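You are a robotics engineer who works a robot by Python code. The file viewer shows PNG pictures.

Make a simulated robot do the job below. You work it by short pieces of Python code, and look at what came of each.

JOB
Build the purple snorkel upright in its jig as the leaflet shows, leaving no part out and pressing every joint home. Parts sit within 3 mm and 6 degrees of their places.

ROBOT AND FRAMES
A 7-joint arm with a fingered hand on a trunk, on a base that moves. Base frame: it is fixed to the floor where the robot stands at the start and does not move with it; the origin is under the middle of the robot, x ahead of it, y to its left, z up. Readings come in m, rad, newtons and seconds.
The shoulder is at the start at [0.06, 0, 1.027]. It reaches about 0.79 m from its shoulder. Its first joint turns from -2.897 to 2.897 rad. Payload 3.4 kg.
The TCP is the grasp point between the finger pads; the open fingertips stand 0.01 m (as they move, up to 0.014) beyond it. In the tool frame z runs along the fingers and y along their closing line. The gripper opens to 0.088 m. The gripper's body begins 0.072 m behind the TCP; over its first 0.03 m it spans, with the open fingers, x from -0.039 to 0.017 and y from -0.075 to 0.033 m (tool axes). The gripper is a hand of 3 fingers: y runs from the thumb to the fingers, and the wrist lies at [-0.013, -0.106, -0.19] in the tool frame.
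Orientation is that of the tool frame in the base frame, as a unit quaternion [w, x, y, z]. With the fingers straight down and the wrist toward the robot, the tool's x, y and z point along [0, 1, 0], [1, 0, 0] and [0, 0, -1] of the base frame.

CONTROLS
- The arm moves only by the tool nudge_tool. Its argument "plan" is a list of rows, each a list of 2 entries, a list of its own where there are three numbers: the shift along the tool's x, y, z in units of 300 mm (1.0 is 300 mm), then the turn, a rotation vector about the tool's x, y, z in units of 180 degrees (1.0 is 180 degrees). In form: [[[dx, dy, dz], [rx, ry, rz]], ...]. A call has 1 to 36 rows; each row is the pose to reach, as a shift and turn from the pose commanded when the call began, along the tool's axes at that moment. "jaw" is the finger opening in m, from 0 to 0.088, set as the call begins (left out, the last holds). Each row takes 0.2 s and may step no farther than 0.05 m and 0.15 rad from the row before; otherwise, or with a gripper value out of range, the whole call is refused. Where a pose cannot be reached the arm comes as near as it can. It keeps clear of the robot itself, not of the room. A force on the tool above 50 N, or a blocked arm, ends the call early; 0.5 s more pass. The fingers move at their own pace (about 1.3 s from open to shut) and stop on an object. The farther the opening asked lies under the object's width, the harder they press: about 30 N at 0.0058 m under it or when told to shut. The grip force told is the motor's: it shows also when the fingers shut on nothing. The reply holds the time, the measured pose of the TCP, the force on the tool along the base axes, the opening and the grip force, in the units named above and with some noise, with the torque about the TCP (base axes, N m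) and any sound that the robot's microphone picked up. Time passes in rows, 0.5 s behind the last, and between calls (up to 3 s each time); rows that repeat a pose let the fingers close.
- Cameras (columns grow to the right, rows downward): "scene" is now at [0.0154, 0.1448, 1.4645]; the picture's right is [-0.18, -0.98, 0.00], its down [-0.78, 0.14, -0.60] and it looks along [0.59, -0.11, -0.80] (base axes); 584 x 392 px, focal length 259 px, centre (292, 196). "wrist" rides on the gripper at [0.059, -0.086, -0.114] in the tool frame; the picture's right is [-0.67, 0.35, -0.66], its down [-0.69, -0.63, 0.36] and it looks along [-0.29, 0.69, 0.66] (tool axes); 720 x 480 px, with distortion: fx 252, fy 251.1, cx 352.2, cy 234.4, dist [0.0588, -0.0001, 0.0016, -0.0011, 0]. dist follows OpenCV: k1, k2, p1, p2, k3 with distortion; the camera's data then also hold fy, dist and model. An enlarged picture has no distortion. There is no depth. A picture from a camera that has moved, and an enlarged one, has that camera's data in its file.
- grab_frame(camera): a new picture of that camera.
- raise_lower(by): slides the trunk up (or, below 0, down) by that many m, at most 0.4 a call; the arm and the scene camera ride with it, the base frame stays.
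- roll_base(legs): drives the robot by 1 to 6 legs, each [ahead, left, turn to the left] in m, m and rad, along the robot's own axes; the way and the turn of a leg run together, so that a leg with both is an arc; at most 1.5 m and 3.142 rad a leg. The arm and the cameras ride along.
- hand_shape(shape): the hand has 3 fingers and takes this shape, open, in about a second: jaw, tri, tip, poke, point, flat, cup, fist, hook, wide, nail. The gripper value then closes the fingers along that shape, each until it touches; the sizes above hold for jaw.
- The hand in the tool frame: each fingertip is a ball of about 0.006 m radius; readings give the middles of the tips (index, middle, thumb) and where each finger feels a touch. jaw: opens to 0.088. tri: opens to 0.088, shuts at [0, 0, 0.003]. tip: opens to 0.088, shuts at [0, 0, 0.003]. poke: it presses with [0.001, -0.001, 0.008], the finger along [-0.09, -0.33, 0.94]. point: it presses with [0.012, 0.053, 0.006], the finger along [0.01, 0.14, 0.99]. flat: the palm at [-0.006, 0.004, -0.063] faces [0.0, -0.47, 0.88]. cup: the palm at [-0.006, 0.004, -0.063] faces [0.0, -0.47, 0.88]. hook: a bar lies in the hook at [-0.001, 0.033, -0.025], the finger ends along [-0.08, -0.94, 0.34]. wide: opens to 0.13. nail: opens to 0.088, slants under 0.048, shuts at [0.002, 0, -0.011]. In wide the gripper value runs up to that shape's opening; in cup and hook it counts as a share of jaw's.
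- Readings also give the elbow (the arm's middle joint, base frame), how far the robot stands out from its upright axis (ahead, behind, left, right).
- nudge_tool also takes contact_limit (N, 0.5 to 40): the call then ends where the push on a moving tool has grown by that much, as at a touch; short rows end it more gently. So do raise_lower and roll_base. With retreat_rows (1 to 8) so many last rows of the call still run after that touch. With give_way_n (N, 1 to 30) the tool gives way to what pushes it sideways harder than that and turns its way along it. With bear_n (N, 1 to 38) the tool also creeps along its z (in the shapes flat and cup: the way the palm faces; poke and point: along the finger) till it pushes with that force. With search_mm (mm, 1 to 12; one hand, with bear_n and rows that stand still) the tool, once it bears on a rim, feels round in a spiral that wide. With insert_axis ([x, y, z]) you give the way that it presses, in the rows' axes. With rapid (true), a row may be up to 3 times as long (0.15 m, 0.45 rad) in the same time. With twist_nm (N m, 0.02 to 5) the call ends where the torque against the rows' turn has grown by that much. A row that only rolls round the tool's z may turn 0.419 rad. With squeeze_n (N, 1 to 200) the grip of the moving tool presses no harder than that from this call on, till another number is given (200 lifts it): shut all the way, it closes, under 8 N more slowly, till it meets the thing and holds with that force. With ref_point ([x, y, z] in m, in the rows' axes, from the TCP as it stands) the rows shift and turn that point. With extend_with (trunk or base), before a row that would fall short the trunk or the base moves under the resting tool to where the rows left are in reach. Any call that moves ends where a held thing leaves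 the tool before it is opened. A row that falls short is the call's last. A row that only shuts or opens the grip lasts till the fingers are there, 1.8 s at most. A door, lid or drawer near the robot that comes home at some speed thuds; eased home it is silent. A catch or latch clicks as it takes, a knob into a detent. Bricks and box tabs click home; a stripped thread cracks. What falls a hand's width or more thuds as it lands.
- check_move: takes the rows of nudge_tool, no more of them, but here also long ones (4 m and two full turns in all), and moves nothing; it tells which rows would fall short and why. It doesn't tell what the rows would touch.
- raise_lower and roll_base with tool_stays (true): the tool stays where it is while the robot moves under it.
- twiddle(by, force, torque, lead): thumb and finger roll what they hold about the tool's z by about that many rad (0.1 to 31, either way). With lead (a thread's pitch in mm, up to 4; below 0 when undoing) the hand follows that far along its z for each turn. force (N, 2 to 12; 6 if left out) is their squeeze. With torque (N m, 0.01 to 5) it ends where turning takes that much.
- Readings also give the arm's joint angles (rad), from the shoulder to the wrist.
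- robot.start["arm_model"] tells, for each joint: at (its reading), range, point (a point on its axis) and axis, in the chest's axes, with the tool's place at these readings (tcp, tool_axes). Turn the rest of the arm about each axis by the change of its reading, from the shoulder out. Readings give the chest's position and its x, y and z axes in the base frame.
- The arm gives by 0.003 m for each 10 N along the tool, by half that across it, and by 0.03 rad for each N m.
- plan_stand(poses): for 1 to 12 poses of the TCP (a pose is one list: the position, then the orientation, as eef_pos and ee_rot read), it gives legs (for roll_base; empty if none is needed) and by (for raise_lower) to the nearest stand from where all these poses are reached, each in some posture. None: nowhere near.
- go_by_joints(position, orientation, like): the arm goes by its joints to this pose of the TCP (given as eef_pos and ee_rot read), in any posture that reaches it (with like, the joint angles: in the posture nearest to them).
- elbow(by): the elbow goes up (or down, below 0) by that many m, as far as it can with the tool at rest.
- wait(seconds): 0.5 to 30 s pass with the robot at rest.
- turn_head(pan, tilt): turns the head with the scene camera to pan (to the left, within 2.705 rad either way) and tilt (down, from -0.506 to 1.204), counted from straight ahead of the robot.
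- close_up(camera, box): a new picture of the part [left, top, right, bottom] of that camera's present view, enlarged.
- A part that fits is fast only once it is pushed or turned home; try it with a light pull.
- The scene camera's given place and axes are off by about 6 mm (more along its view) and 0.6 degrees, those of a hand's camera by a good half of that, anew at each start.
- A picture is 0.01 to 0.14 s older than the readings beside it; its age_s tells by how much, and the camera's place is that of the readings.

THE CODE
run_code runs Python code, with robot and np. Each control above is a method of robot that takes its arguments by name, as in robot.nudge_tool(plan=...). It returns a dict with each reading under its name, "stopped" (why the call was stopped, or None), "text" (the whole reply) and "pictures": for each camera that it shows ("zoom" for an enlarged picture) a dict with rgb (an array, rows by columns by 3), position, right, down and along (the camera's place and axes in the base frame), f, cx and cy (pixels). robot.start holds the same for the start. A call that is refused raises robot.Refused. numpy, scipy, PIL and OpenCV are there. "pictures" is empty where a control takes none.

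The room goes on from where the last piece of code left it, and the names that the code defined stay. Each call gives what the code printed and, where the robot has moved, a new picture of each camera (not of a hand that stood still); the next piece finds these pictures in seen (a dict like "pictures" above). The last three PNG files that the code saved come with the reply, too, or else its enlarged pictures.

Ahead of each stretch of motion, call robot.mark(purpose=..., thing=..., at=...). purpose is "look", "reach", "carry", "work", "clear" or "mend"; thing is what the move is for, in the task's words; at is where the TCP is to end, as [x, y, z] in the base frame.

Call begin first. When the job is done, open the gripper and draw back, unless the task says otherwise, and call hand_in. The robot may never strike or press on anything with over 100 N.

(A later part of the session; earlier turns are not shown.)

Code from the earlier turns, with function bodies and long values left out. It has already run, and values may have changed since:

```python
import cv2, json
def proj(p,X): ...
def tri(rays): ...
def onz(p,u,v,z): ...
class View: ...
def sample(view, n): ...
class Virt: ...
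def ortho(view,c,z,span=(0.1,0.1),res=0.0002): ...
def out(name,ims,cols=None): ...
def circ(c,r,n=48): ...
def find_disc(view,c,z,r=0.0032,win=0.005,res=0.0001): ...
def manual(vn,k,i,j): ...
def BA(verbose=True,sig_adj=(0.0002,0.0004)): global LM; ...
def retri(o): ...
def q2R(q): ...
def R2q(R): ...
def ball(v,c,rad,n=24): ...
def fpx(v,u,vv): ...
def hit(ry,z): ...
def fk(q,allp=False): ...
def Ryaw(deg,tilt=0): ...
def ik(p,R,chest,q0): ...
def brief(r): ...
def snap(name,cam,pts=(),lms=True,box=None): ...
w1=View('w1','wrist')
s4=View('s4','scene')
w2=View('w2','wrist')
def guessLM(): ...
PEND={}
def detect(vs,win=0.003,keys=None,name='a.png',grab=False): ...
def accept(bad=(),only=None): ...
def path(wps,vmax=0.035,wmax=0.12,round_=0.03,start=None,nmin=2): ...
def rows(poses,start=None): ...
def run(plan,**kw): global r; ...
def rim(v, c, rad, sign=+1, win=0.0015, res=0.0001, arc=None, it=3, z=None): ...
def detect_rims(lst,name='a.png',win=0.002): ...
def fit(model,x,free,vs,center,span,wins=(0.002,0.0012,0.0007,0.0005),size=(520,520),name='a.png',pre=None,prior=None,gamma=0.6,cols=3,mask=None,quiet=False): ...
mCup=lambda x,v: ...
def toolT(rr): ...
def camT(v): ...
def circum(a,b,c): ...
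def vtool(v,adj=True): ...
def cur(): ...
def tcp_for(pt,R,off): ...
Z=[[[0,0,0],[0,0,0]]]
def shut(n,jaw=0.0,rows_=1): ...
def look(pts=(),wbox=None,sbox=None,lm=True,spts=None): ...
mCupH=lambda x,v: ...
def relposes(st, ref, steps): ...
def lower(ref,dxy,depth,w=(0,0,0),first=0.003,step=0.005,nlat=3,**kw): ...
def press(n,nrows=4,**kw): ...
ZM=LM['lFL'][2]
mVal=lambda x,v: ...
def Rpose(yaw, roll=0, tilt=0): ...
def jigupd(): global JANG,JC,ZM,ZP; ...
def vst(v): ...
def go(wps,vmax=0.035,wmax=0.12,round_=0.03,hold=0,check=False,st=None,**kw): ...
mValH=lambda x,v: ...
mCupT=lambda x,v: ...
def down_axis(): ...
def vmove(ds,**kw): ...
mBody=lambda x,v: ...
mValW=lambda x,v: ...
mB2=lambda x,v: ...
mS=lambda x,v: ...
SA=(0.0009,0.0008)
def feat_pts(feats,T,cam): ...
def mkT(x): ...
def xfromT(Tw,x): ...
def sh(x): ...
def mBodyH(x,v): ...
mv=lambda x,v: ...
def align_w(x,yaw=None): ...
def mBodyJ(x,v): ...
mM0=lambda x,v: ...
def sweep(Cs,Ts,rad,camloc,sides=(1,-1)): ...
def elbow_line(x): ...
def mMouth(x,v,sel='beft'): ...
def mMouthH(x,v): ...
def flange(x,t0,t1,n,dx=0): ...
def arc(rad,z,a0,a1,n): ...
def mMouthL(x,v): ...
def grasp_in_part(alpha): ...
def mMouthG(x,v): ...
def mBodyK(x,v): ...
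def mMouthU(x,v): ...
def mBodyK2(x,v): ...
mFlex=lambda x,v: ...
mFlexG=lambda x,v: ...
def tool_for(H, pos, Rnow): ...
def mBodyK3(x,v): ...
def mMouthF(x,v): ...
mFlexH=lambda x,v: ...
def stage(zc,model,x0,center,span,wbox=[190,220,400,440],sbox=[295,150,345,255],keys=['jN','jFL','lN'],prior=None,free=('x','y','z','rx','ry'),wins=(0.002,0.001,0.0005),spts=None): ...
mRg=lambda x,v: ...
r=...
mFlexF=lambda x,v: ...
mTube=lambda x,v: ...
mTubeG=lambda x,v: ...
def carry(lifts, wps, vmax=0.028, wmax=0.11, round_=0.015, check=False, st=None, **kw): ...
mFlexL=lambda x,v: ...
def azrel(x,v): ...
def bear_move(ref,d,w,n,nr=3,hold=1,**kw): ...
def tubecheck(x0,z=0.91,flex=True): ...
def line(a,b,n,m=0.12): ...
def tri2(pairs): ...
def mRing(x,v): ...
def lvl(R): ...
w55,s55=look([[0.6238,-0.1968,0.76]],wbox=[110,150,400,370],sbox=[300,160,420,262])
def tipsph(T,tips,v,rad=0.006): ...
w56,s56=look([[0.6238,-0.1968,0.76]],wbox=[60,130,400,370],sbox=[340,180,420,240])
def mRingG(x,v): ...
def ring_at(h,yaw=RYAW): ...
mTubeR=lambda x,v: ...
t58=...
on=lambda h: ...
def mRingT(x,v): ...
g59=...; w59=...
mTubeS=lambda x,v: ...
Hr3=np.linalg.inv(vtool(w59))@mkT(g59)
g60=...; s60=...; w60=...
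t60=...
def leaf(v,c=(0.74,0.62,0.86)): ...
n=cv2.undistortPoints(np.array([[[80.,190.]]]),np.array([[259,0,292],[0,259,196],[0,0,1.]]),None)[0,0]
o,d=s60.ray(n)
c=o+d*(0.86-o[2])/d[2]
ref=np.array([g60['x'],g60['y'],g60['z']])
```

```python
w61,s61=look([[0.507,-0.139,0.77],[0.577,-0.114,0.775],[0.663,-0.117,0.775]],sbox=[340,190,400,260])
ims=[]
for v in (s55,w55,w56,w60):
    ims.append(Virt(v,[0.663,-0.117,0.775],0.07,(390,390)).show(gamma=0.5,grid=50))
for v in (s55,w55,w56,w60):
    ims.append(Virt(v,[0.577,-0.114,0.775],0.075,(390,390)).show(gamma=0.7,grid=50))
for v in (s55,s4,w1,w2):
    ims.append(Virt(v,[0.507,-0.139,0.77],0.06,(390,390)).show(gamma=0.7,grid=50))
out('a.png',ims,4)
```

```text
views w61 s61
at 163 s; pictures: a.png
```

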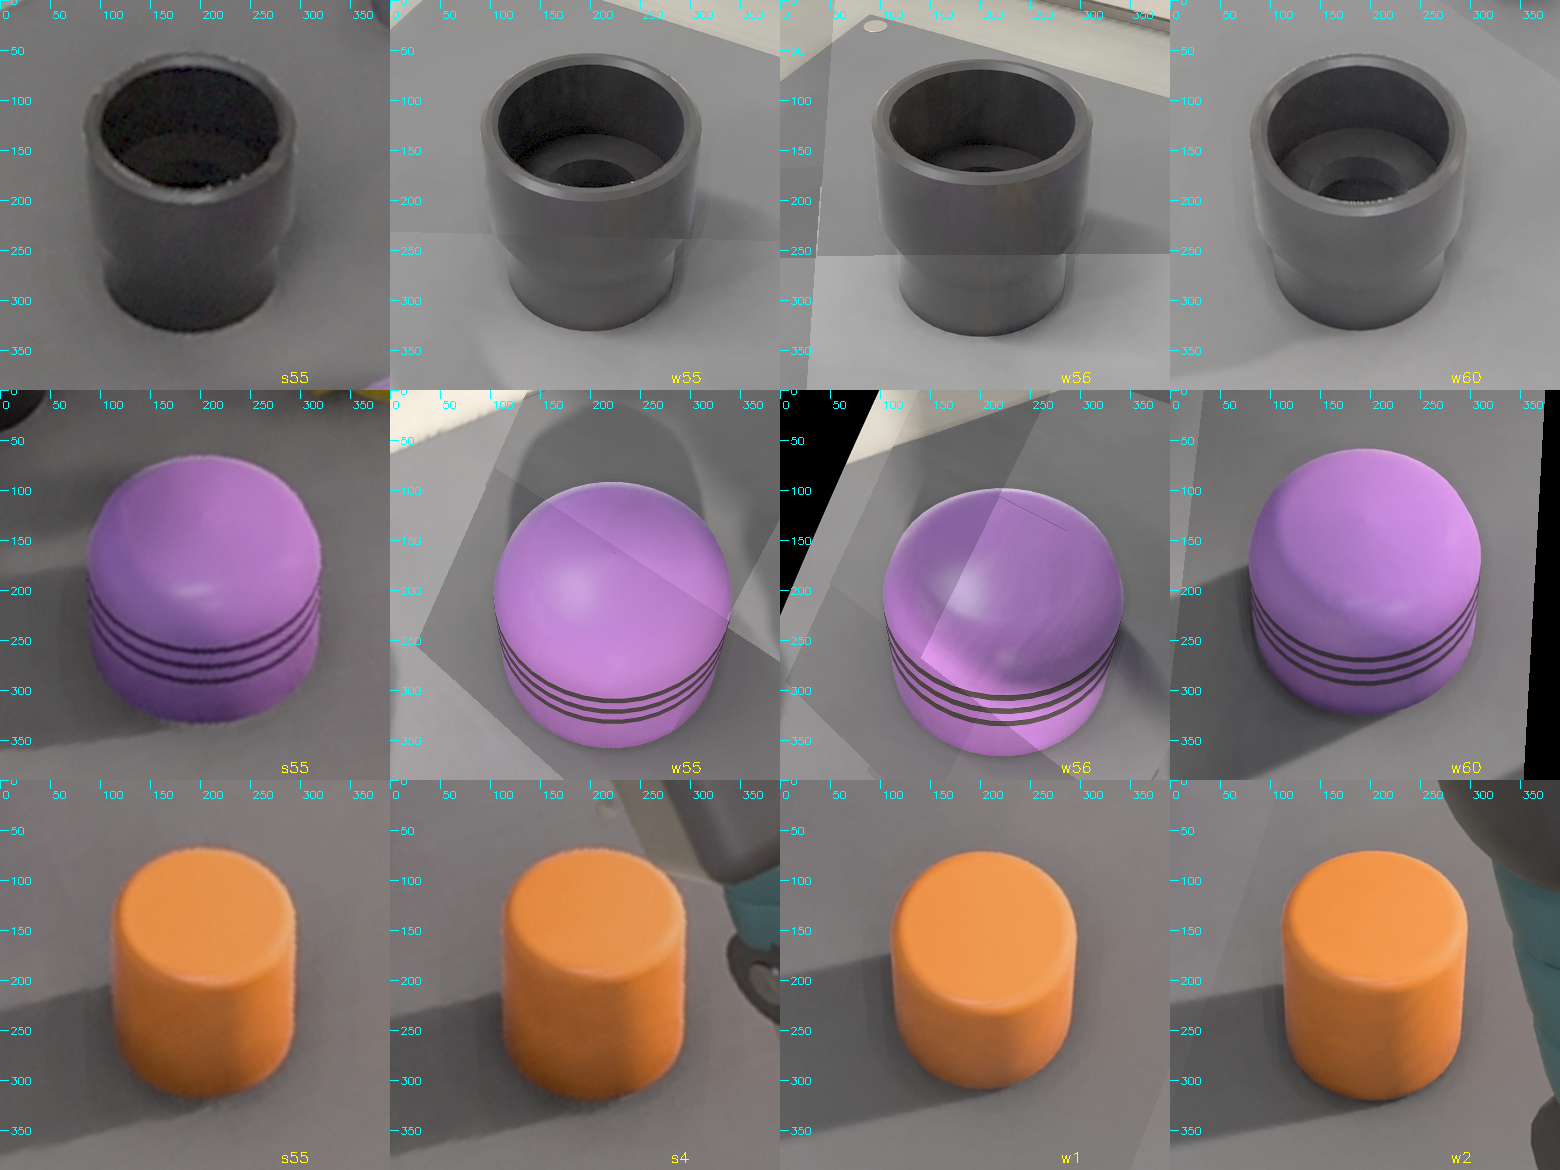

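```python
mTop=lambda x,v:[('circ',x['ri'],x['H']-0.0002,-180,180),('circ',x['R'],x['H']-0.001,100,260),('limb',x['R'],0.023,x['H']-0.003,8),('limb',x['Rb'],0.002,0.007,3),('circ',x['Rb'],0.0003,-70,70),('circ',x['ri'],x['hf'],150,210)]
tp=dict(x=0.6635,y=-0.1165,z=ZM,ri=0.016,H=0.04,R=0.019,Rb=0.0155,hf=0.02)
tp=fit(mTop,tp,['x','y','ri','H','R','Rb','hf'],[s55,w55,w56,w60],0.02,0.07,size=(390,390),wins=(0.002,0.001,0.0005),gamma=0.5,name='a.png',cols=4)
mFloat=lambda x,v:[('circ',x['R']-0.0007,x['H']-0.0004,110,250),('limb',x['R'],0.004,x['H']-0.004,10),('circ',x['R']-0.0004,0.0006,-70,70)]
fo=dict(x=0.506,y=-0.14,z=ZM,H=0.031,R=0.014)
fo=fit(mFloat,fo,['x','y','H','R'],[s55,s4,w1,w2],0.015,0.06,size=(390,390),wins=(0.002,0.001,0.0005),gamma=0.7,name='b.png',cols=4)
```

```text
{'x': (665.0, 0.04), 'y': (-116.94, 0.03), 'ri': (15.82, 0.03), 'H': (37.4, 0.05), 'R': (18.71, 0.05), 'Rb': (15.97, 0.04), 'hf': (20.18, 0.09)} med 0.123 n 487
{'x': (507.46, 0.06), 'y': (-141.1, 0.05), 'H': (29.45, 0.14), 'R': (13.99, 0.04)} med 0.079 n 240
at 163 s; pictures: a.png, b.png
```

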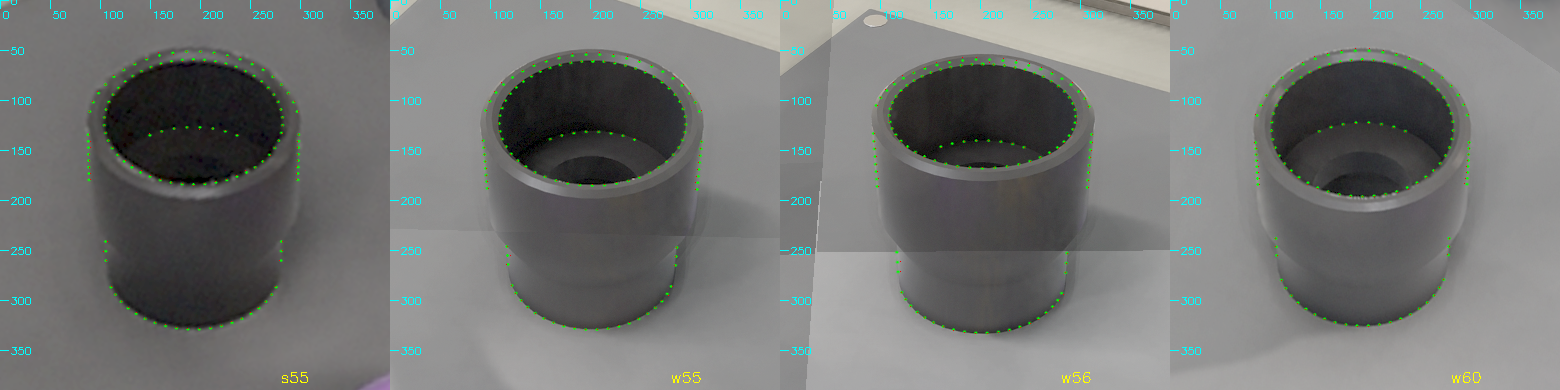

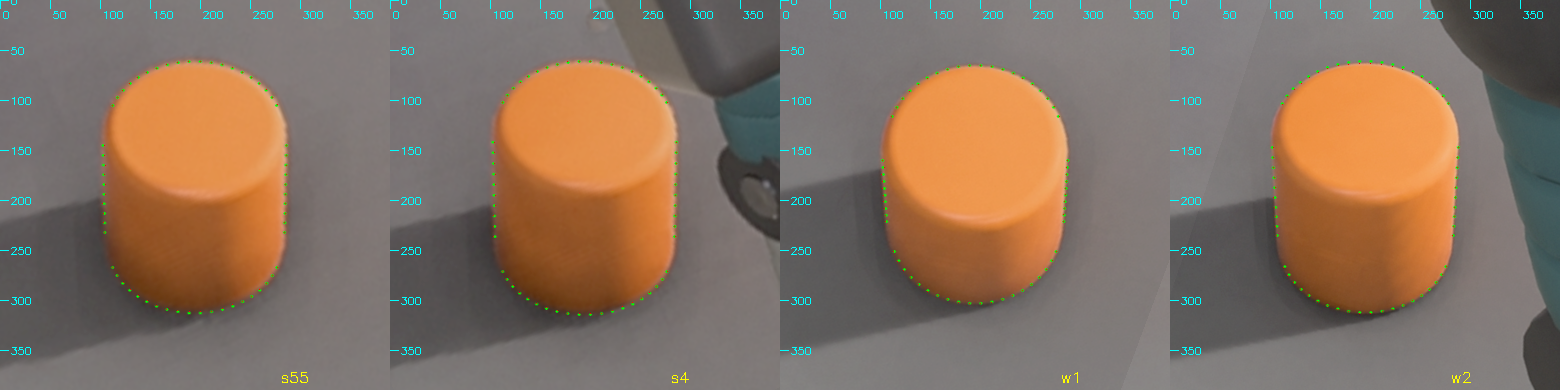

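```python
mTop=lambda x,v:[('circ',x['ri'],x['H']-0.0002,-180,180),('circ',x['R'],x['H']-x['c'],100,260),('limb',x['R'],0.023,x['H']-0.003,8),('limb',x['Rb'],0.002,0.007,3),('circ',x['Rb'],0.0003,-70,70),('circ',x['ri'],x['hf'],150,210)]
tp.update(R=0.019,c=0.0008)
tp=fit(mTop,tp,['x','y','ri','H','R','Rb','hf','c'],[s55,w55,w56,w60],0.02,0.06,size=(390,390),wins=(0.0005,0.0004),gamma=0.5,name='a.png',cols=4)
def dome(x,v,n=15):
    # silhouette of a half ellipsoid (R, R, hd) standing on height hs, in the part's frame
    T=mkT(x); c=(np.linalg.inv(T)@np.r_[v.pose()[0],1])[:3]-[0,0,x['hs']]; Sx=np.array([x['R'],x['R'],x['hd']]); q=c/Sx; D=np.linalg.norm(q); e=q/D
    a=np.cross([0,0,1.],e); a/=np.linalg.norm(a); b=np.cross(e,a); th=np.radians(np.linspace(20,160,n))
    P=(e/D+np.sqrt(1-1/D**2)*(np.cos(th)[:,None]*a+np.sin(th)[:,None]*b))*Sx+[0,0,x['hs']]; Tn=(-np.sin(th)[:,None]*a+np.cos(th)[:,None]*b)*Sx
    return ('pts',P,Tn/np.linalg.norm(Tn,axis=1)[:,None])
mCap=lambda x,v:[('circ',x['R'],0.0003,-70,70),('limb',x['R'],0.003,x['hs']-0.002,8),dome(x,v)]
cp=dict(x=0.577,y=-0.116,z=ZM,R=0.022,hs=0.026,hd=0.012)
cp=fit(mCap,cp,['x','y','R','hs','hd'],[s55,w55,w56,w60],0.02,0.075,size=(390,390),wins=(0.004,0.002,0.001,0.0005),gamma=0.7,name='b.png',cols=4)
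```

```text
{'x': (664.97, 0.03), 'y': (-116.92, 0.02), 'ri': (15.82, 0.02), 'H': (37.34, 0.04), 'R': (18.53, 0.04), 'Rb': (15.96, 0.04), 'hf': (20.23, 0.08), 'c': (0.09, 0.09)} med 0.087 n 486
{'x': (580.64, 0.04), 'y': (-118.31, 0.04), 'R': (22.41, 0.03), 'hs': (23.0, 0.53), 'hd': (17.29, 1.19)} med 0.1 n 202
at 163 s; pictures: a.png, b.png
```

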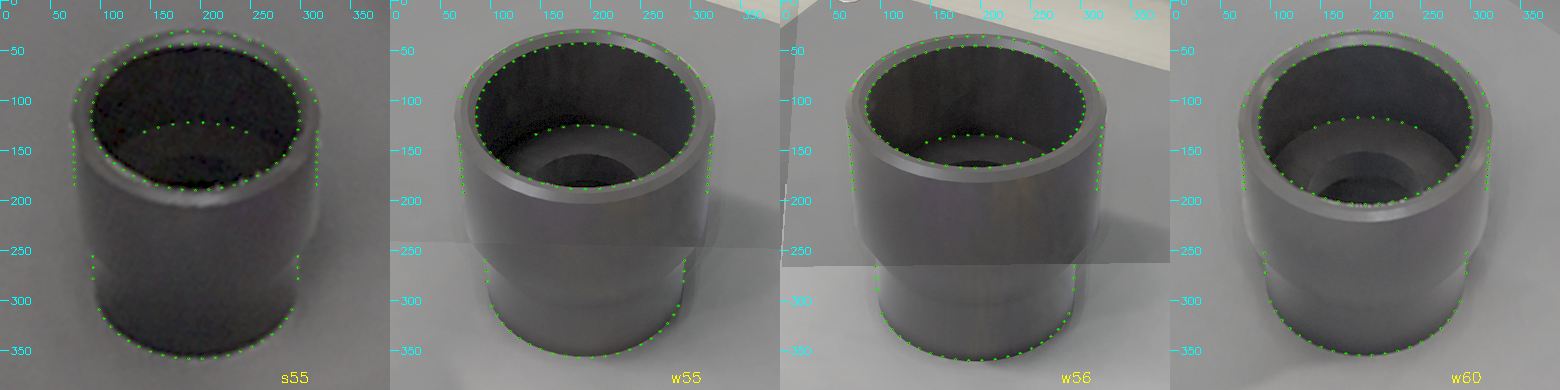

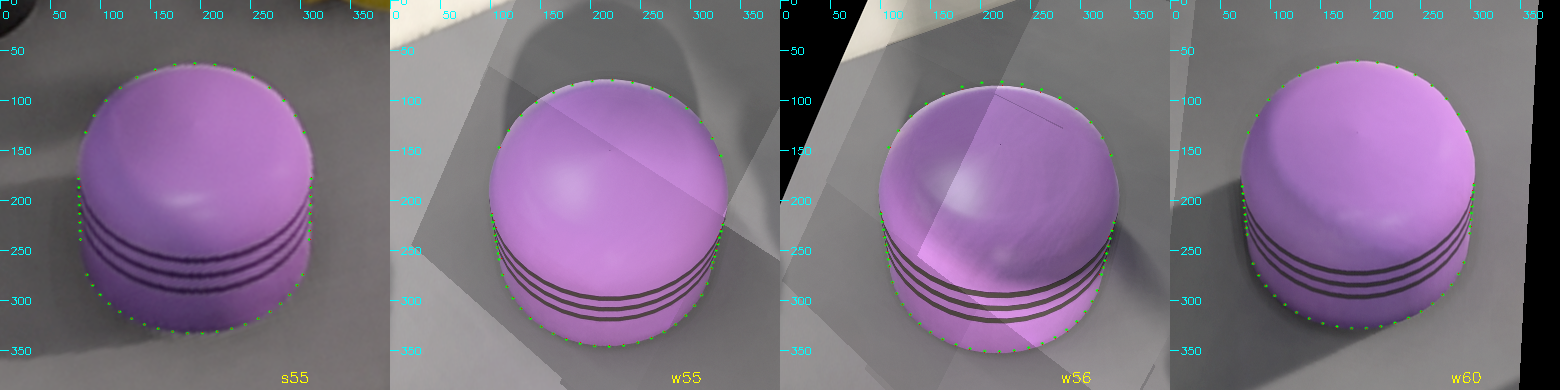

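```python
robot.mark(purpose='clear',thing='yellow clip ring',at=[0.54,0.02,0.975])
press(1.5,nrows=4,insert_axis=down_axis(),squeeze_n=10)
run(Z*2,jaw=0.052); print(r['fingertips'])
w62,s62,g62=stage(0.96,mRingT,g60,0.004,0.08,wbox=[240,160,490,478],sbox=[295,160,345,268],keys=['jN','jFL','lN','lFL','rFL'],free=('x','y','z','rx','ry','yaw'),wins=(0.0015,0.001,0.0006,0.0004),prior={'rx':(0.0,0.02),'ry':(0.012,0.02)})
t62=fit(mTubeS,t58,['x','y','z','rx','ry'],[s62,w62],0.09,0.2,size=(700,700),wins=(0.0015,0.001,0.0005),gamma=0.8,name=None); print((mkT(t62)@[0,0,0.1505,1])[:3],(mkT(t62)@[0,0,0.0646,1])[:3])
```

```text
t=164.5 | stopped=None | eef_pos=[0.5326, 0.0582, 0.9686] | ee_rot=[-0.194, 0.612, 0.754, 0.138] | ft_force=[1.0, -1.0, 3.7] | moment=[0.05, 0.04, 0.01] | gripper_width=0.0259 | grasp_force=10.1 | joint angles=[0.164, -0.075, -0.183, 2.037, 0.826, 0.986, -0.799]
   extra {'mean force': [-0.17, 0.09, 6.95], 'touch': [[0.0055, 0.0142, 0.0027], [-0.0067, 0.0128, 0.0041], [0.0008, -0.0176, 0.0016]], "joints allow a turn about the tool's z of": [2.443, -2.094]}
   moved mm [-1.   0.7  2.4]
    ['mean force: [-0.17, 0.09, 6.95]', 'touch: [[0.0055, 0.0142, 0.0027], [-0.0067, 0.0128, 0.0041], [0.0008, -0.0176, 0.0016]]', "joints allow a turn about the tool's z of: [2.443, -2.094]"]
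t=166.1 | stopped=None | eef_pos=[0.5329, 0.06, 0.9674] | ee_rot=[-0.194, 0.612, 0.754, 0.138] | ft_force=[-0.7, -0.1, 0.4] | moment=[0.02, -0.03, 0.03] | gripper_width=0.0532 | grasp_force=0.0 | joint angles=[0.164, -0.073, -0.183, 2.037, 0.827, 0.984, -0.801]
   extra {'mean force': [-0.09, 0.1, 1.42], "joints allow a turn about the tool's z of": [2.443, -2.094]}
[[0.0049, 0.0311, 0.0044], [-0.0101, 0.0319, 0.0026], [-0.0002, -0.0328, 0.0036]]
views w62 s62
used [0, 1, 2, 3, 4, 5, 7, 8, 9, 10, 11, 12, 13]
JC [0.5283 0.0592] ZP 0.7574 ZM 0.7535 ang -85.18
adj [ 0.3 -0.  -0.3] [ 0.   0.   0.1 -0.  -0.   0.1]
{'x': (529.59, 0.14), 'y': (59.22, 0.07), 'z': (953.75, 0.14), 'rx': (-3.56, 6.2), 'ry': (5.23, 7.22), 'yaw': (1620.81, 6.42)} med 0.064 n 115
{'x': 529.6, 'y': 59.2, 'z': 953.8, 'rx': -3.6, 'ry': 5.2} yaw 92.87
{'x': (528.57, 0.09), 'y': (59.16, 0.07), 'z': (889.29, 0.06), 'rx': (1.81, 0.56), 'ry': (10.13, 0.67)} med 0.062 n 200
[0.5301 0.0589 1.0398] [0.5292 0.059  0.9539]
at 166 s; pictures: scene, wrist, b.png, a.png
```

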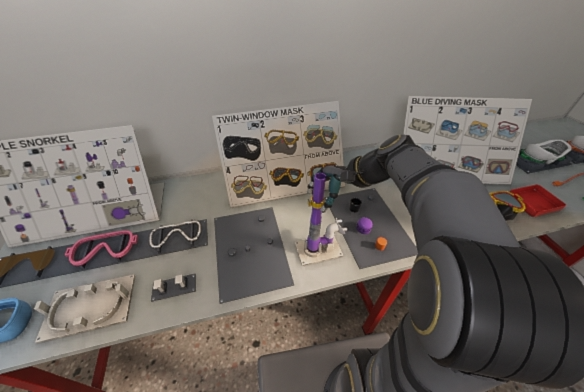

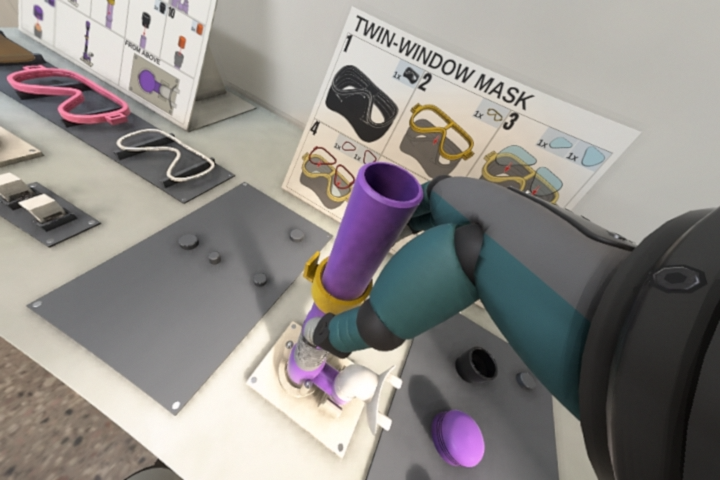

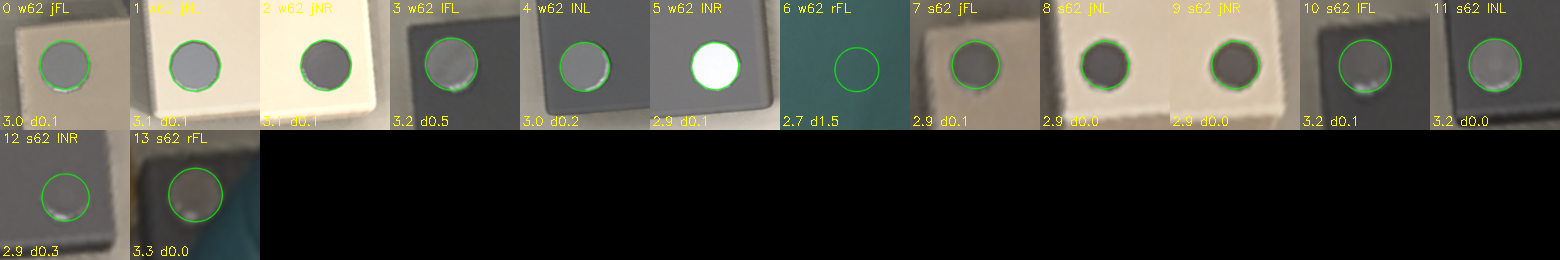

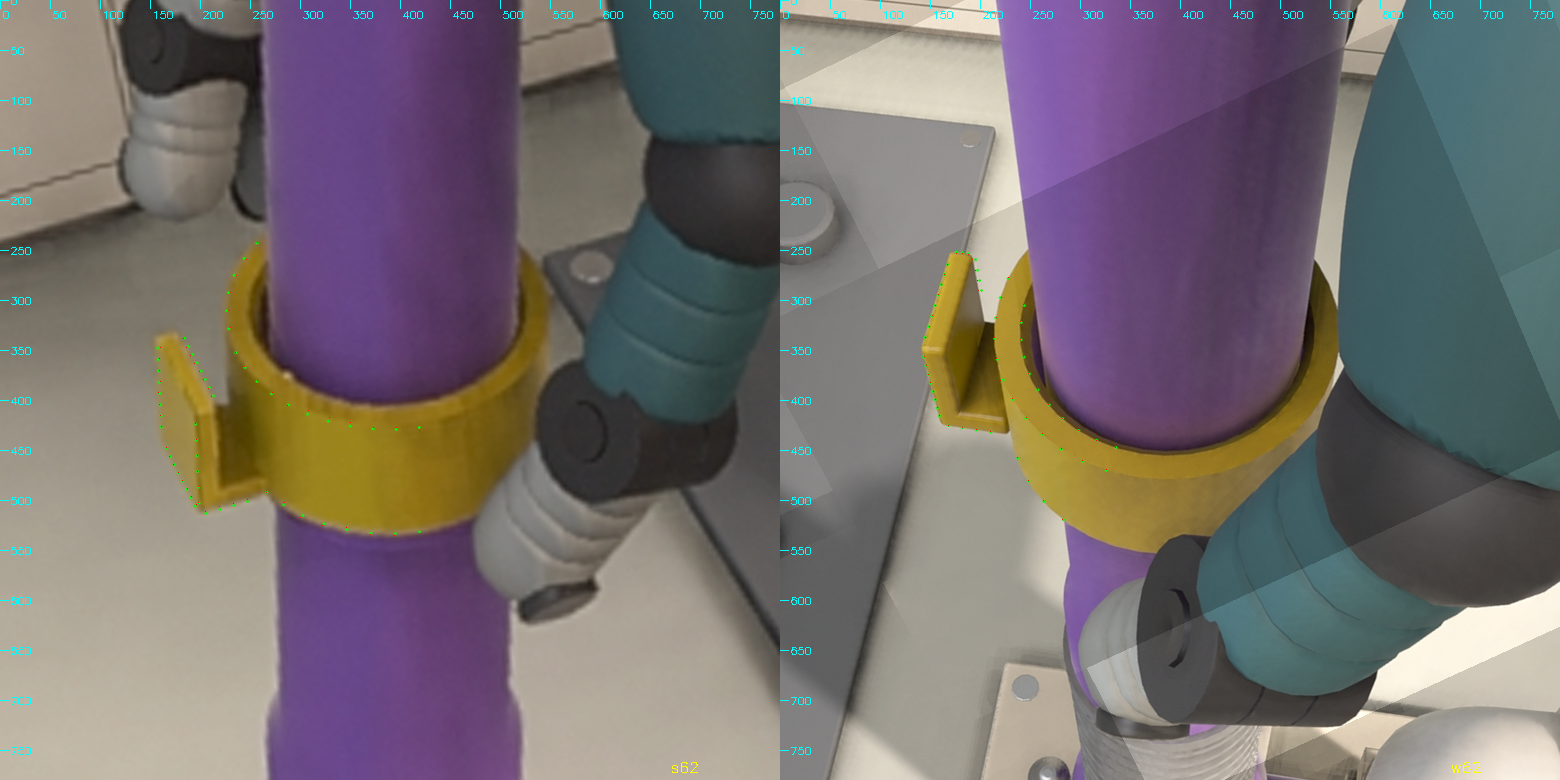

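```python
RB=Ryaw(40)
pg=tcp_for([tp['x'],tp['y'],ZM+0.028],RB,[-0.001,-0.002,0.003]); print(pg)
st=cur(); u=lvl(st[1])[:,0]; print(u)
wps=[(st[0]-u*0.05+[0,0,0.006],st[1]),([0.63,-0.09,0.91],Rpose(32,-8)),(pg+[0,0,0.06],RB),(pg+[0,0,0.028],RB)]
go(wps,vmax=0.035,round_=0.018,check=True)
robot.mark(purpose='reach',thing='black top',at=np.round(pg,4).tolist())
go(wps,vmax=0.035,round_=0.018)
```

```text
[ 0.6659 -0.1149  0.7845]
[-0.2131  0.977   0.    ]
12 every row is in reach
fingertips at the last pose, as now bent (base frame): [[0.687, -0.09, 0.811], [0.697, -0.102, 0.812], [0.64, -0.136, 0.812]]
t=169.0 | stopped=None | eef_pos=[0.6657, -0.1141, 0.8147] | ee_rot=[0.0, 0.423, 0.906, 0.0] | ft_force=[-0.3, -0.5, 0.8] | moment=[0.03, -0.02, 0.0] | gripper_width=0.0532 | grasp_force=0.1 | joint angles=[0.398, 0.777, -0.171, 1.29, 0.878, 1.018, -1.662]
   extra {"joints allow a turn about the tool's z of": [2.967, -0.698]}
   now [ 0.667  -0.1142  0.8134] err mm [1.2 0.6 0.9] mrad [ 0.1  1.6 -3.6]
at 169 s; pictures: scene, wrist
```

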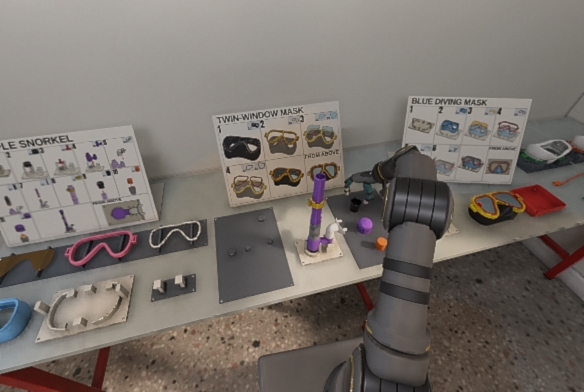

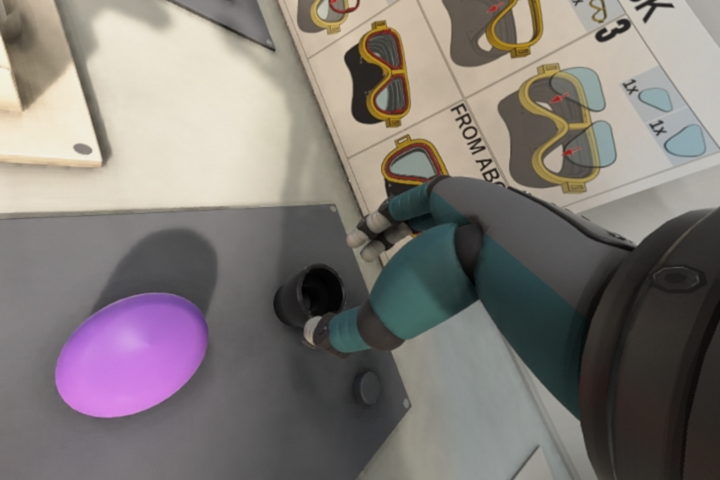

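```python
def tie(w,s,keys,win=0.004,name='b.png'):
    detect([w,s],keys=keys,name=name,grab=True,win=win)
    good=[i for i,v in PEND.items() if 0.00275<v[4]<0.00335 and v[3]<(0.0036 if v[0][0]=='w' else 0.0008) and v[5]>0.012]; accept(only=good); print('used',[(PEND[i][0],PEND[i][1]) for i in good])
    BA(sig_adj=SA,verbose=False); jigupd(); print('adj',np.round(w.R0@w.adj[:3]*1000,1))
def showtips(model,x,w,s,zc,span=0.11,gamma=0.6):
    T=vtool(w); print('TCP',T[:3,3],r['eef_pos'],'part in tool',np.round((np.linalg.inv(T)@mkT(x)@[0,0,zc,1])[:3]*1000,1))
    ims=[Virt(v,(mkT(x)@[0,0,zc,1])[:3],span,(700,700)).show(curves=[feat_pts(model(x,v),mkT(x),v.pose()[0])[0]]+tipsph(T,r['fingertips'],v),gamma=gamma,grid=50) for v in (s,w)]
    out('a.png',ims)
w63,s63=look([[0.665,-0.117,0.78]],wbox=[50,220,400,420],sbox=[335,175,400,240])
tie(w63,s63,['rFL','jFR','lFR','jN'])
tp['z']=ZM
showtips(mTop,tp,w63,s63,0.028)
```

```text
views w63 s63
used [('w63', 'jFR'), ('w63', 'lFR'), ('w63', 'rFL'), ('s63', 'jNL'), ('s63', 'jNR'), ('s63', 'lFR'), ('s63', 'rFL')]
JC [0.5284 0.0592] ZP 0.7574 ZM 0.7535 ang -85.18
adj [-0.3 -0.1  0.4]
TCP [ 0.6667 -0.1142  0.8139] [0.6657, -0.1141, 0.8147] part in tool [-1.  -3.  32.3]
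at 169 s; pictures: b.png, a.png
```

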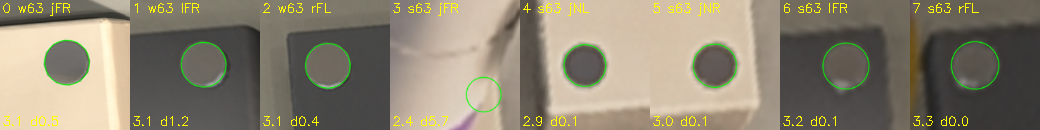

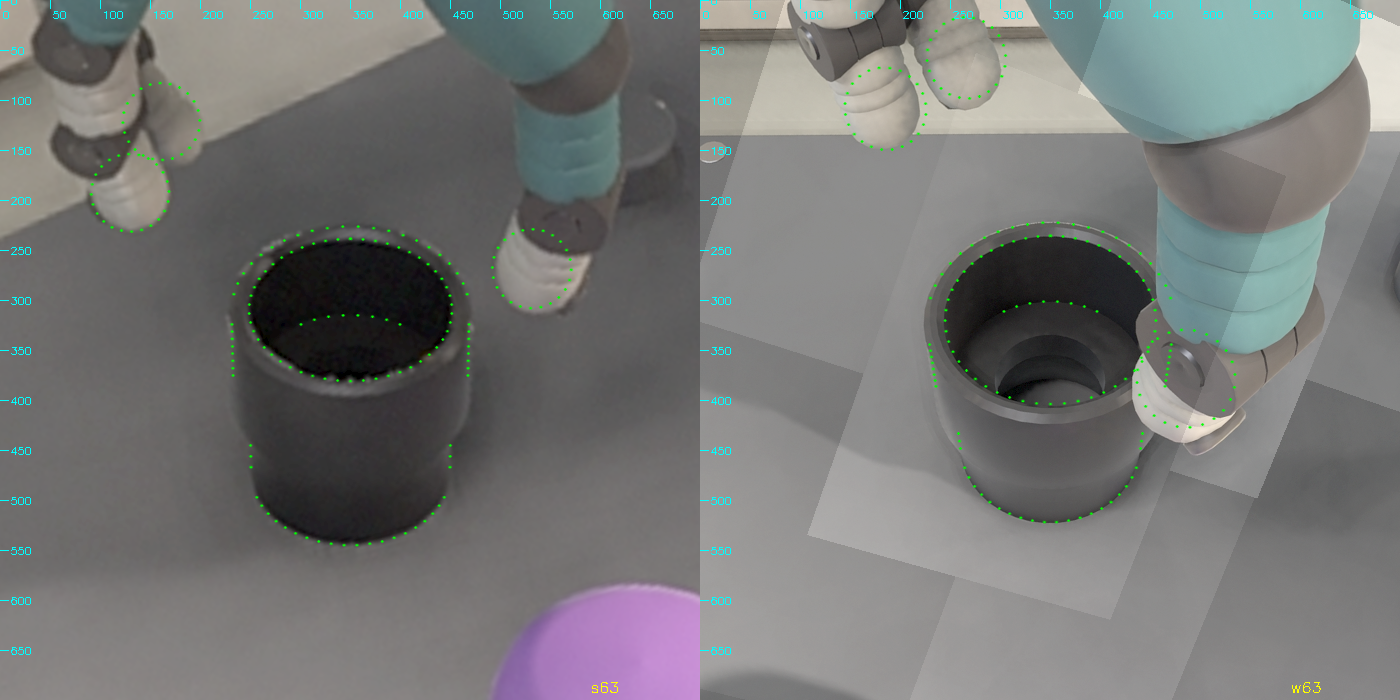

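```python
pg=tcp_for([tp['x'],tp['y'],ZM+0.029],RB,[-0.001,-0.0015,0.003])
go([(pg,RB)],vmax=0.009,st=vst(w63))
w64,s64=look([[0.665,-0.117,0.78]],wbox=[270,220,400,350],sbox=[340,185,375,220])
tie(w64,s64,['rFL','jFR','lFR','jN'])
showtips(mTop,tp,w64,s64,0.029)
```

```text
t=171.2 | stopped=None | eef_pos=[0.6646, -0.1152, 0.7854] | ee_rot=[0.003, 0.421, 0.907, 0.001] | ft_force=[-0.4, -0.1, 0.8] | moment=[0.04, -0.01, 0.02] | gripper_width=0.0532 | grasp_force=0.0 | joint angles=[0.419, 0.819, -0.145, 1.316, 0.904, 0.967, -1.728]
   extra {"joints allow a turn about the tool's z of": [2.967, -0.698]}
   now [ 0.6658 -0.1157  0.7856] err mm [ 0.3 -0.5  0.1] mrad [ 0.5 -4.2  3.7]
views w64 s64
used [('w64', 'jFR'), ('w64', 'lFR'), ('w64', 'rFL'), ('s64', 'jNL'), ('s64', 'jNR'), ('s64', 'lFR'), ('s64', 'rFL')]
JC [0.5284 0.0592] ZP 0.7574 ZM 0.7535 ang -85.18
adj [-0.7  0.7 -0.3]
TCP [ 0.6651 -0.1151  0.7854] [0.6646, -0.1152, 0.7854] part in tool [-1.3 -1.2  2.8]
at 171 s; pictures: scene, wrist, b.png, a.png
```

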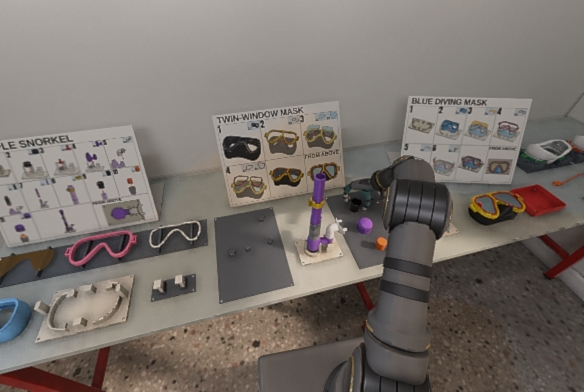

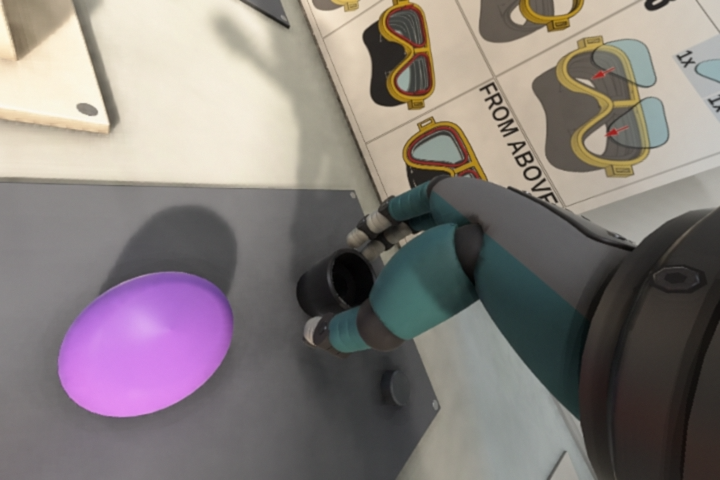

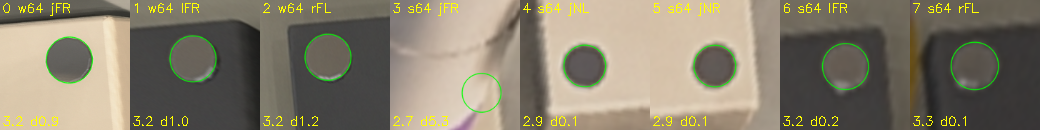

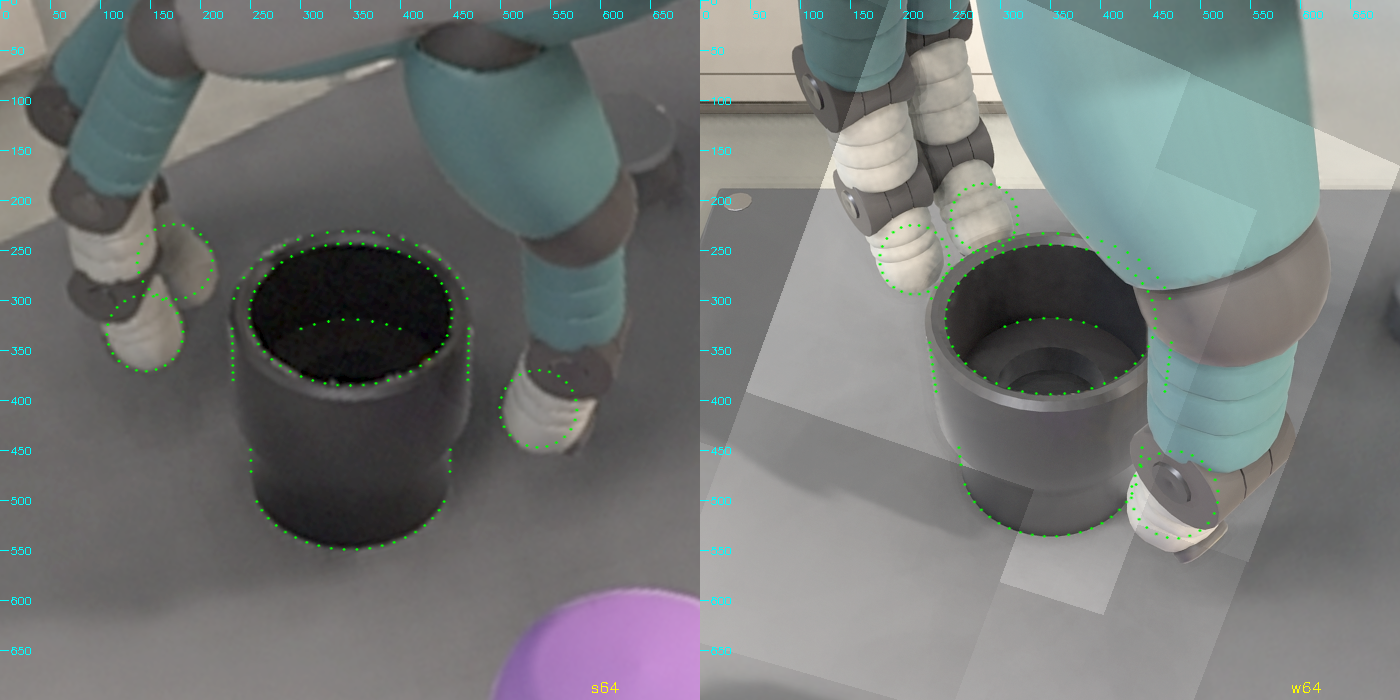

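```python
shut(11,rows_=3)
w65,s65=look([[0.665,-0.117,0.78]],wbox=[270,220,400,350],sbox=[340,185,375,220])
tie(w65,s65,['rFL','jFR','lFR','jN'])
mTopG=lambda x,v:([('circ',x['ri'],x['H']-0.0002,-180,180),('circ',x['R'],x['H']-x['c'],120,240),('limb',x['Rb'],0.002,0.007,3),('circ',x['Rb'],0.0003,-70,70),('circ',x['ri'],x['hf'],150,210)] if v.cam=='scene' else
    [('circ',x['ri'],x['H']-0.0002,-180,40),('circ',x['ri'],x['H']-0.0002,165,180),('limb',x['R'],0.02,x['H']-0.003,8,(-1,)),('limb',x['Rb'],0.002,0.007,3,(-1,)),('circ',x['Rb'],0.0003,-70,30),('circ',x['ri'],x['hf'],150,210)])
k65=fit(mTopG,tp,['x','y','z','rx','ry'],[s65,w65],0.02,0.09,size=(700,700),wins=(0.002,0.001,0.0005),gamma=0.55); sh(k65)
```

```text
t=173.5 | stopped=None | eef_pos=[0.6645, -0.1153, 0.7855] | ee_rot=[0.003, 0.421, 0.907, 0.001] | ft_force=[1.0, -0.2, 0.1] | moment=[0.01, -0.02, 0.02] | gripper_width=0.0301 | grasp_force=9.5 | joint angles=[0.419, 0.819, -0.145, 1.316, 0.904, 0.967, -1.728]
   extra {'mean force': [-0.01, 0.02, -0.04], 'touch': [[0.0043, 0.0144, 0.0027], [-0.0088, 0.0151, 0.0024], [0.0006, -0.0207, 0.0017]], "joints allow a turn about the tool's z of": [2.967, -0.698]}
   tips [[0.0048, 0.0192, 0.0022], [-0.0092, 0.0198, 0.0029], [0.0003, -0.0243, 0.0021]]
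views w65 s65
used [('w65', 'jFR'), ('w65', 'lFR'), ('w65', 'rFL'), ('s65', 'jNL'), ('s65', 'jNR'), ('s65', 'lFR'), ('s65', 'rFL')]
JC [0.5284 0.0592] ZP 0.7574 ZM 0.7535 ang -85.17
adj [-0.7  0.6 -0.3]
{'x': (662.75, 0.1), 'y': (-117.95, 0.08), 'z': (754.08, 0.09), 'rx': (15.16, 2.67), 'ry': (14.68, 2.29)} med 0.066 n 168
{'x': 662.8, 'y': -117.9, 'z': 754.1, 'rx': 15.2, 'ry': 14.7} yaw 0.0
at 174 s; pictures: scene, wrist, b.png, a.png
```

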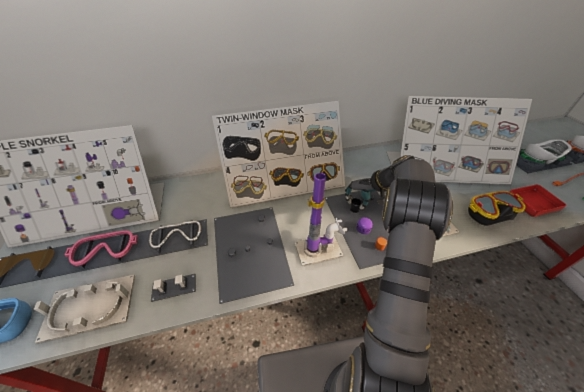

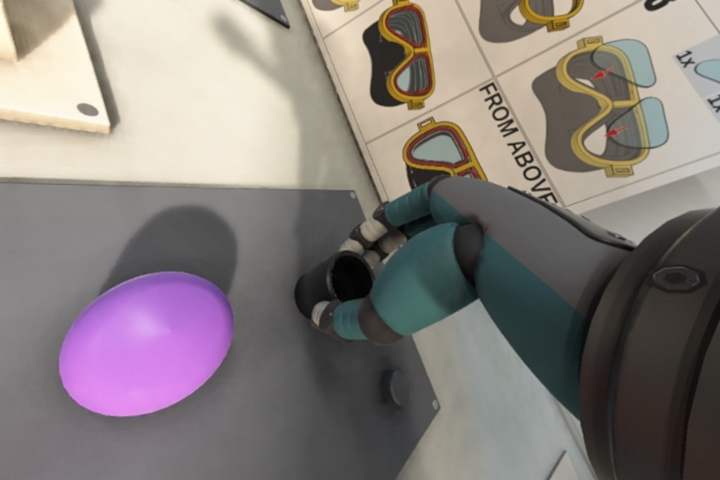

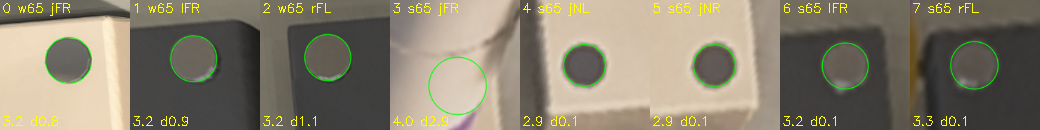

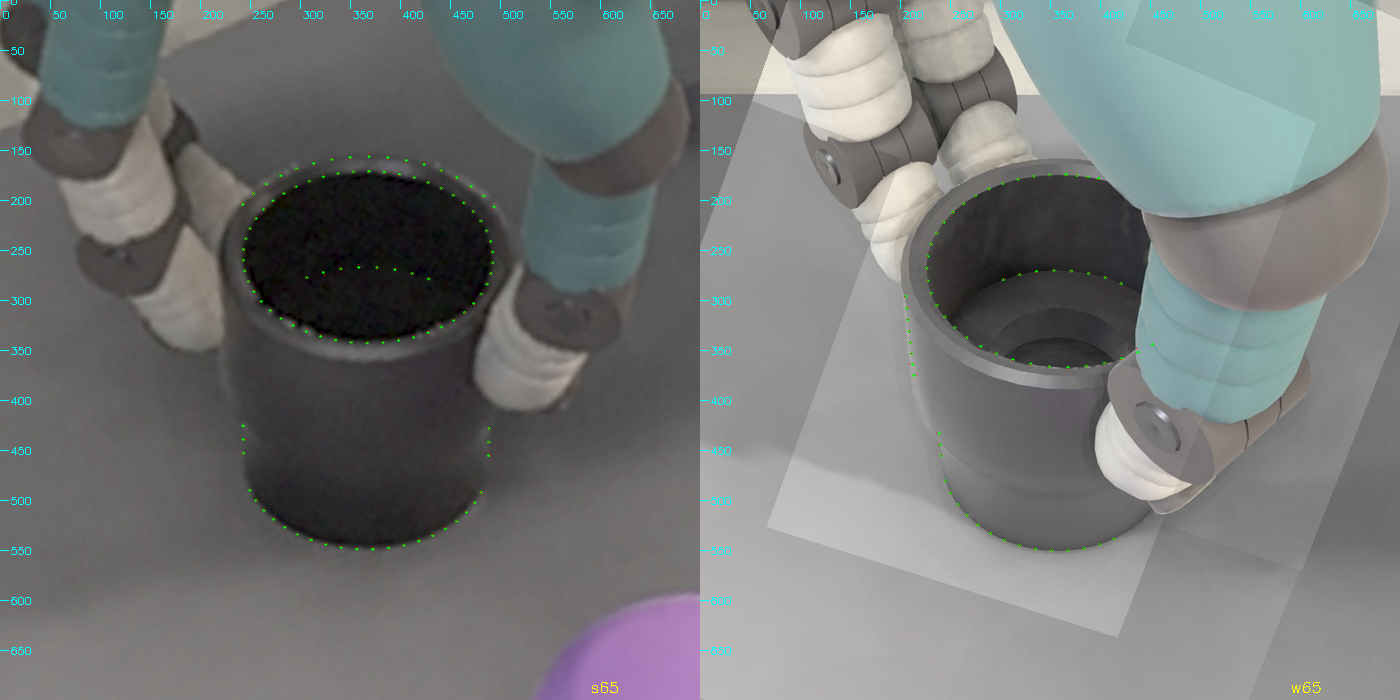

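```python
Hk=np.linalg.inv(vtool(w65))@mkT(k65); print(np.round(Hk[:3,3],4))
ttop=(mkT(t62)@[0,0,0.1505,1])[:3]
pt,Rt2=tool_for(Hk,ttop+[0,0,0.008],Ryaw(52)); print(pt)
st=vst(w65)
wps=[(st[0]+[0,0,0.05],st[1]),([0.635,-0.085,0.96],Ryaw(45)),([0.575,0.005,1.097],Rt2),(pt+[0.007,-0.008,0.01],Rt2),(pt,Rt2)]
ps=carry([0.003,0.009,0.018],wps,vmax=0.032,check=True,st=st)
for p,R in ps[-8:]: print(np.round(p+R@Hk[:3,3],4))
robot.mark(purpose='carry',thing='black top',at=np.round(pt,4).tolist())
carry([0.003,0.009,0.018],wps,vmax=0.032,st=st)
```

```text
[-0.0006 -0.0036  0.0313]
[0.5312 0.0624 1.0791]
19 every row is in reach
fingertips at the last pose, as now bent (base frame): [[0.538, 0.081, 1.076], [0.55, 0.073, 1.076], [0.516, 0.044, 1.077]]
[ 0.6008 -0.0393  1.0032]
[ 0.5907 -0.024   1.0266]
[ 0.5807 -0.0088  1.05  ]
[0.5679 0.0094 1.0637]
[0.5512 0.0319 1.0608]
[0.5391 0.048  1.0565]
[0.5323 0.0564 1.0509]
[0.5301 0.0589 1.0478]
t=178.4 | stopped=None | eef_pos=[0.5303, 0.0625, 1.0791] | ee_rot=[0.012, 0.324, 0.946, -0.003] | ft_force=[-0.5, 1.1, -0.9] | moment=[0.0, -0.01, 0.01] | gripper_width=0.0296 | grasp_force=10.5 | joint angles=[0.173, -0.087, -0.063, 1.609, 0.585, 1.339, -1.21]
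   extra {'touch': [[0.0039, 0.0155, 0.0028], [-0.0091, 0.0154, 0.0028], [0.0007, -0.0201, 0.0023]], "joints allow a turn about the tool's z of": [2.618, -1.047]}
   now [0.5312 0.0637 1.0788] err mm [ 0.   1.2 -0.4] mrad [-3.1  1.6  1.5] tips [[0.0048, 0.0192, 0.0022], [-0.0098, 0.0202, 0.0024], [0.0006, -0.0245, 0.0018]]
at 178 s; pictures: scene, wrist
```

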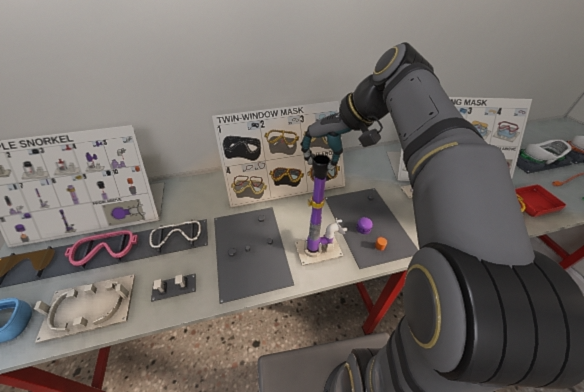

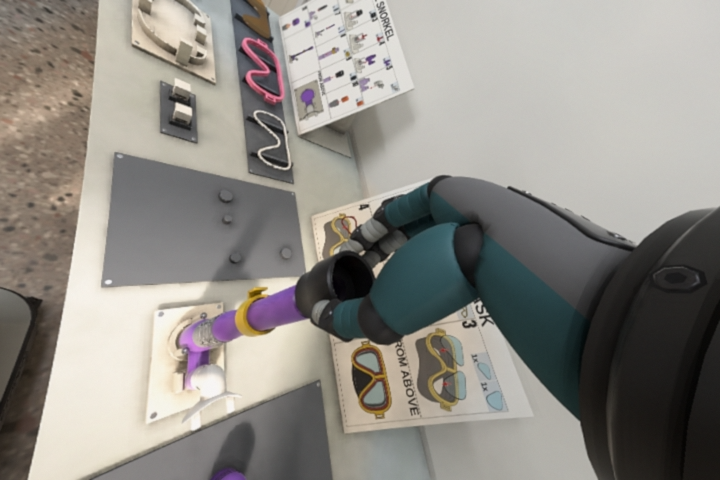

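```python
WB=[140,230,400,440]; SB=[295,140,345,268]; KS=['jN','jFL','lN','lFL','rFL']
w66,s66,k66=stage(1.05,mTopG,lambda w: xfromT(vtool(w)@Hk,k65),0.012,0.09,wbox=WB,sbox=SB,keys=KS,wins=(0.0015,0.001,0.0005))
mTubeU=lambda x,v:[('limb',x['R'],0.092,0.125,12),('limb',x['Rb'],0.003,0.015,4),('circ',x['Rb']-0.0003,0.0003,-70,70)]+([('limb',x['R'],0.028,0.05,6),('limb',x['R'],0.125,0.135,3)] if v.cam=='scene' else [])
t66=fit(mTubeU,t62,['x','y','rx','ry'],[s66,w66],0.09,0.2,size=(700,700),wins=(0.0015,0.001,0.0005),gamma=0.8,name='b.png'); print((mkT(t66)@[0,0,0.1505,1])[:3])
```

```text
views w66 s66
used [0, 1, 2, 3, 4, 5, 6, 7, 8, 9, 10, 11, 12, 13]
JC [0.5284 0.0592] ZP 0.7574 ZM 0.7535 ang -85.17
adj [-0.4 -0.1 -0.1] [ 0.  -0.   0.1 -0.  -0.   0.1]
{'x': (530.14, 0.11), 'y': (60.29, 0.09), 'z': (1047.08, 0.08), 'rx': (7.09, 2.85), 'ry': (6.01, 2.12)} med 0.072 n 167
{'x': 530.1, 'y': 60.3, 'z': 1047.1, 'rx': 7.1, 'ry': 6.0} yaw 11.91
{'x': (528.7, 0.06), 'y': (59.07, 0.06), 'rx': (0.03, 0.68), 'ry': (8.05, 1.3)} med 0.068 n 121
[0.5299 0.0591 1.0398]
at 178 s; pictures: a.png, b.png
```

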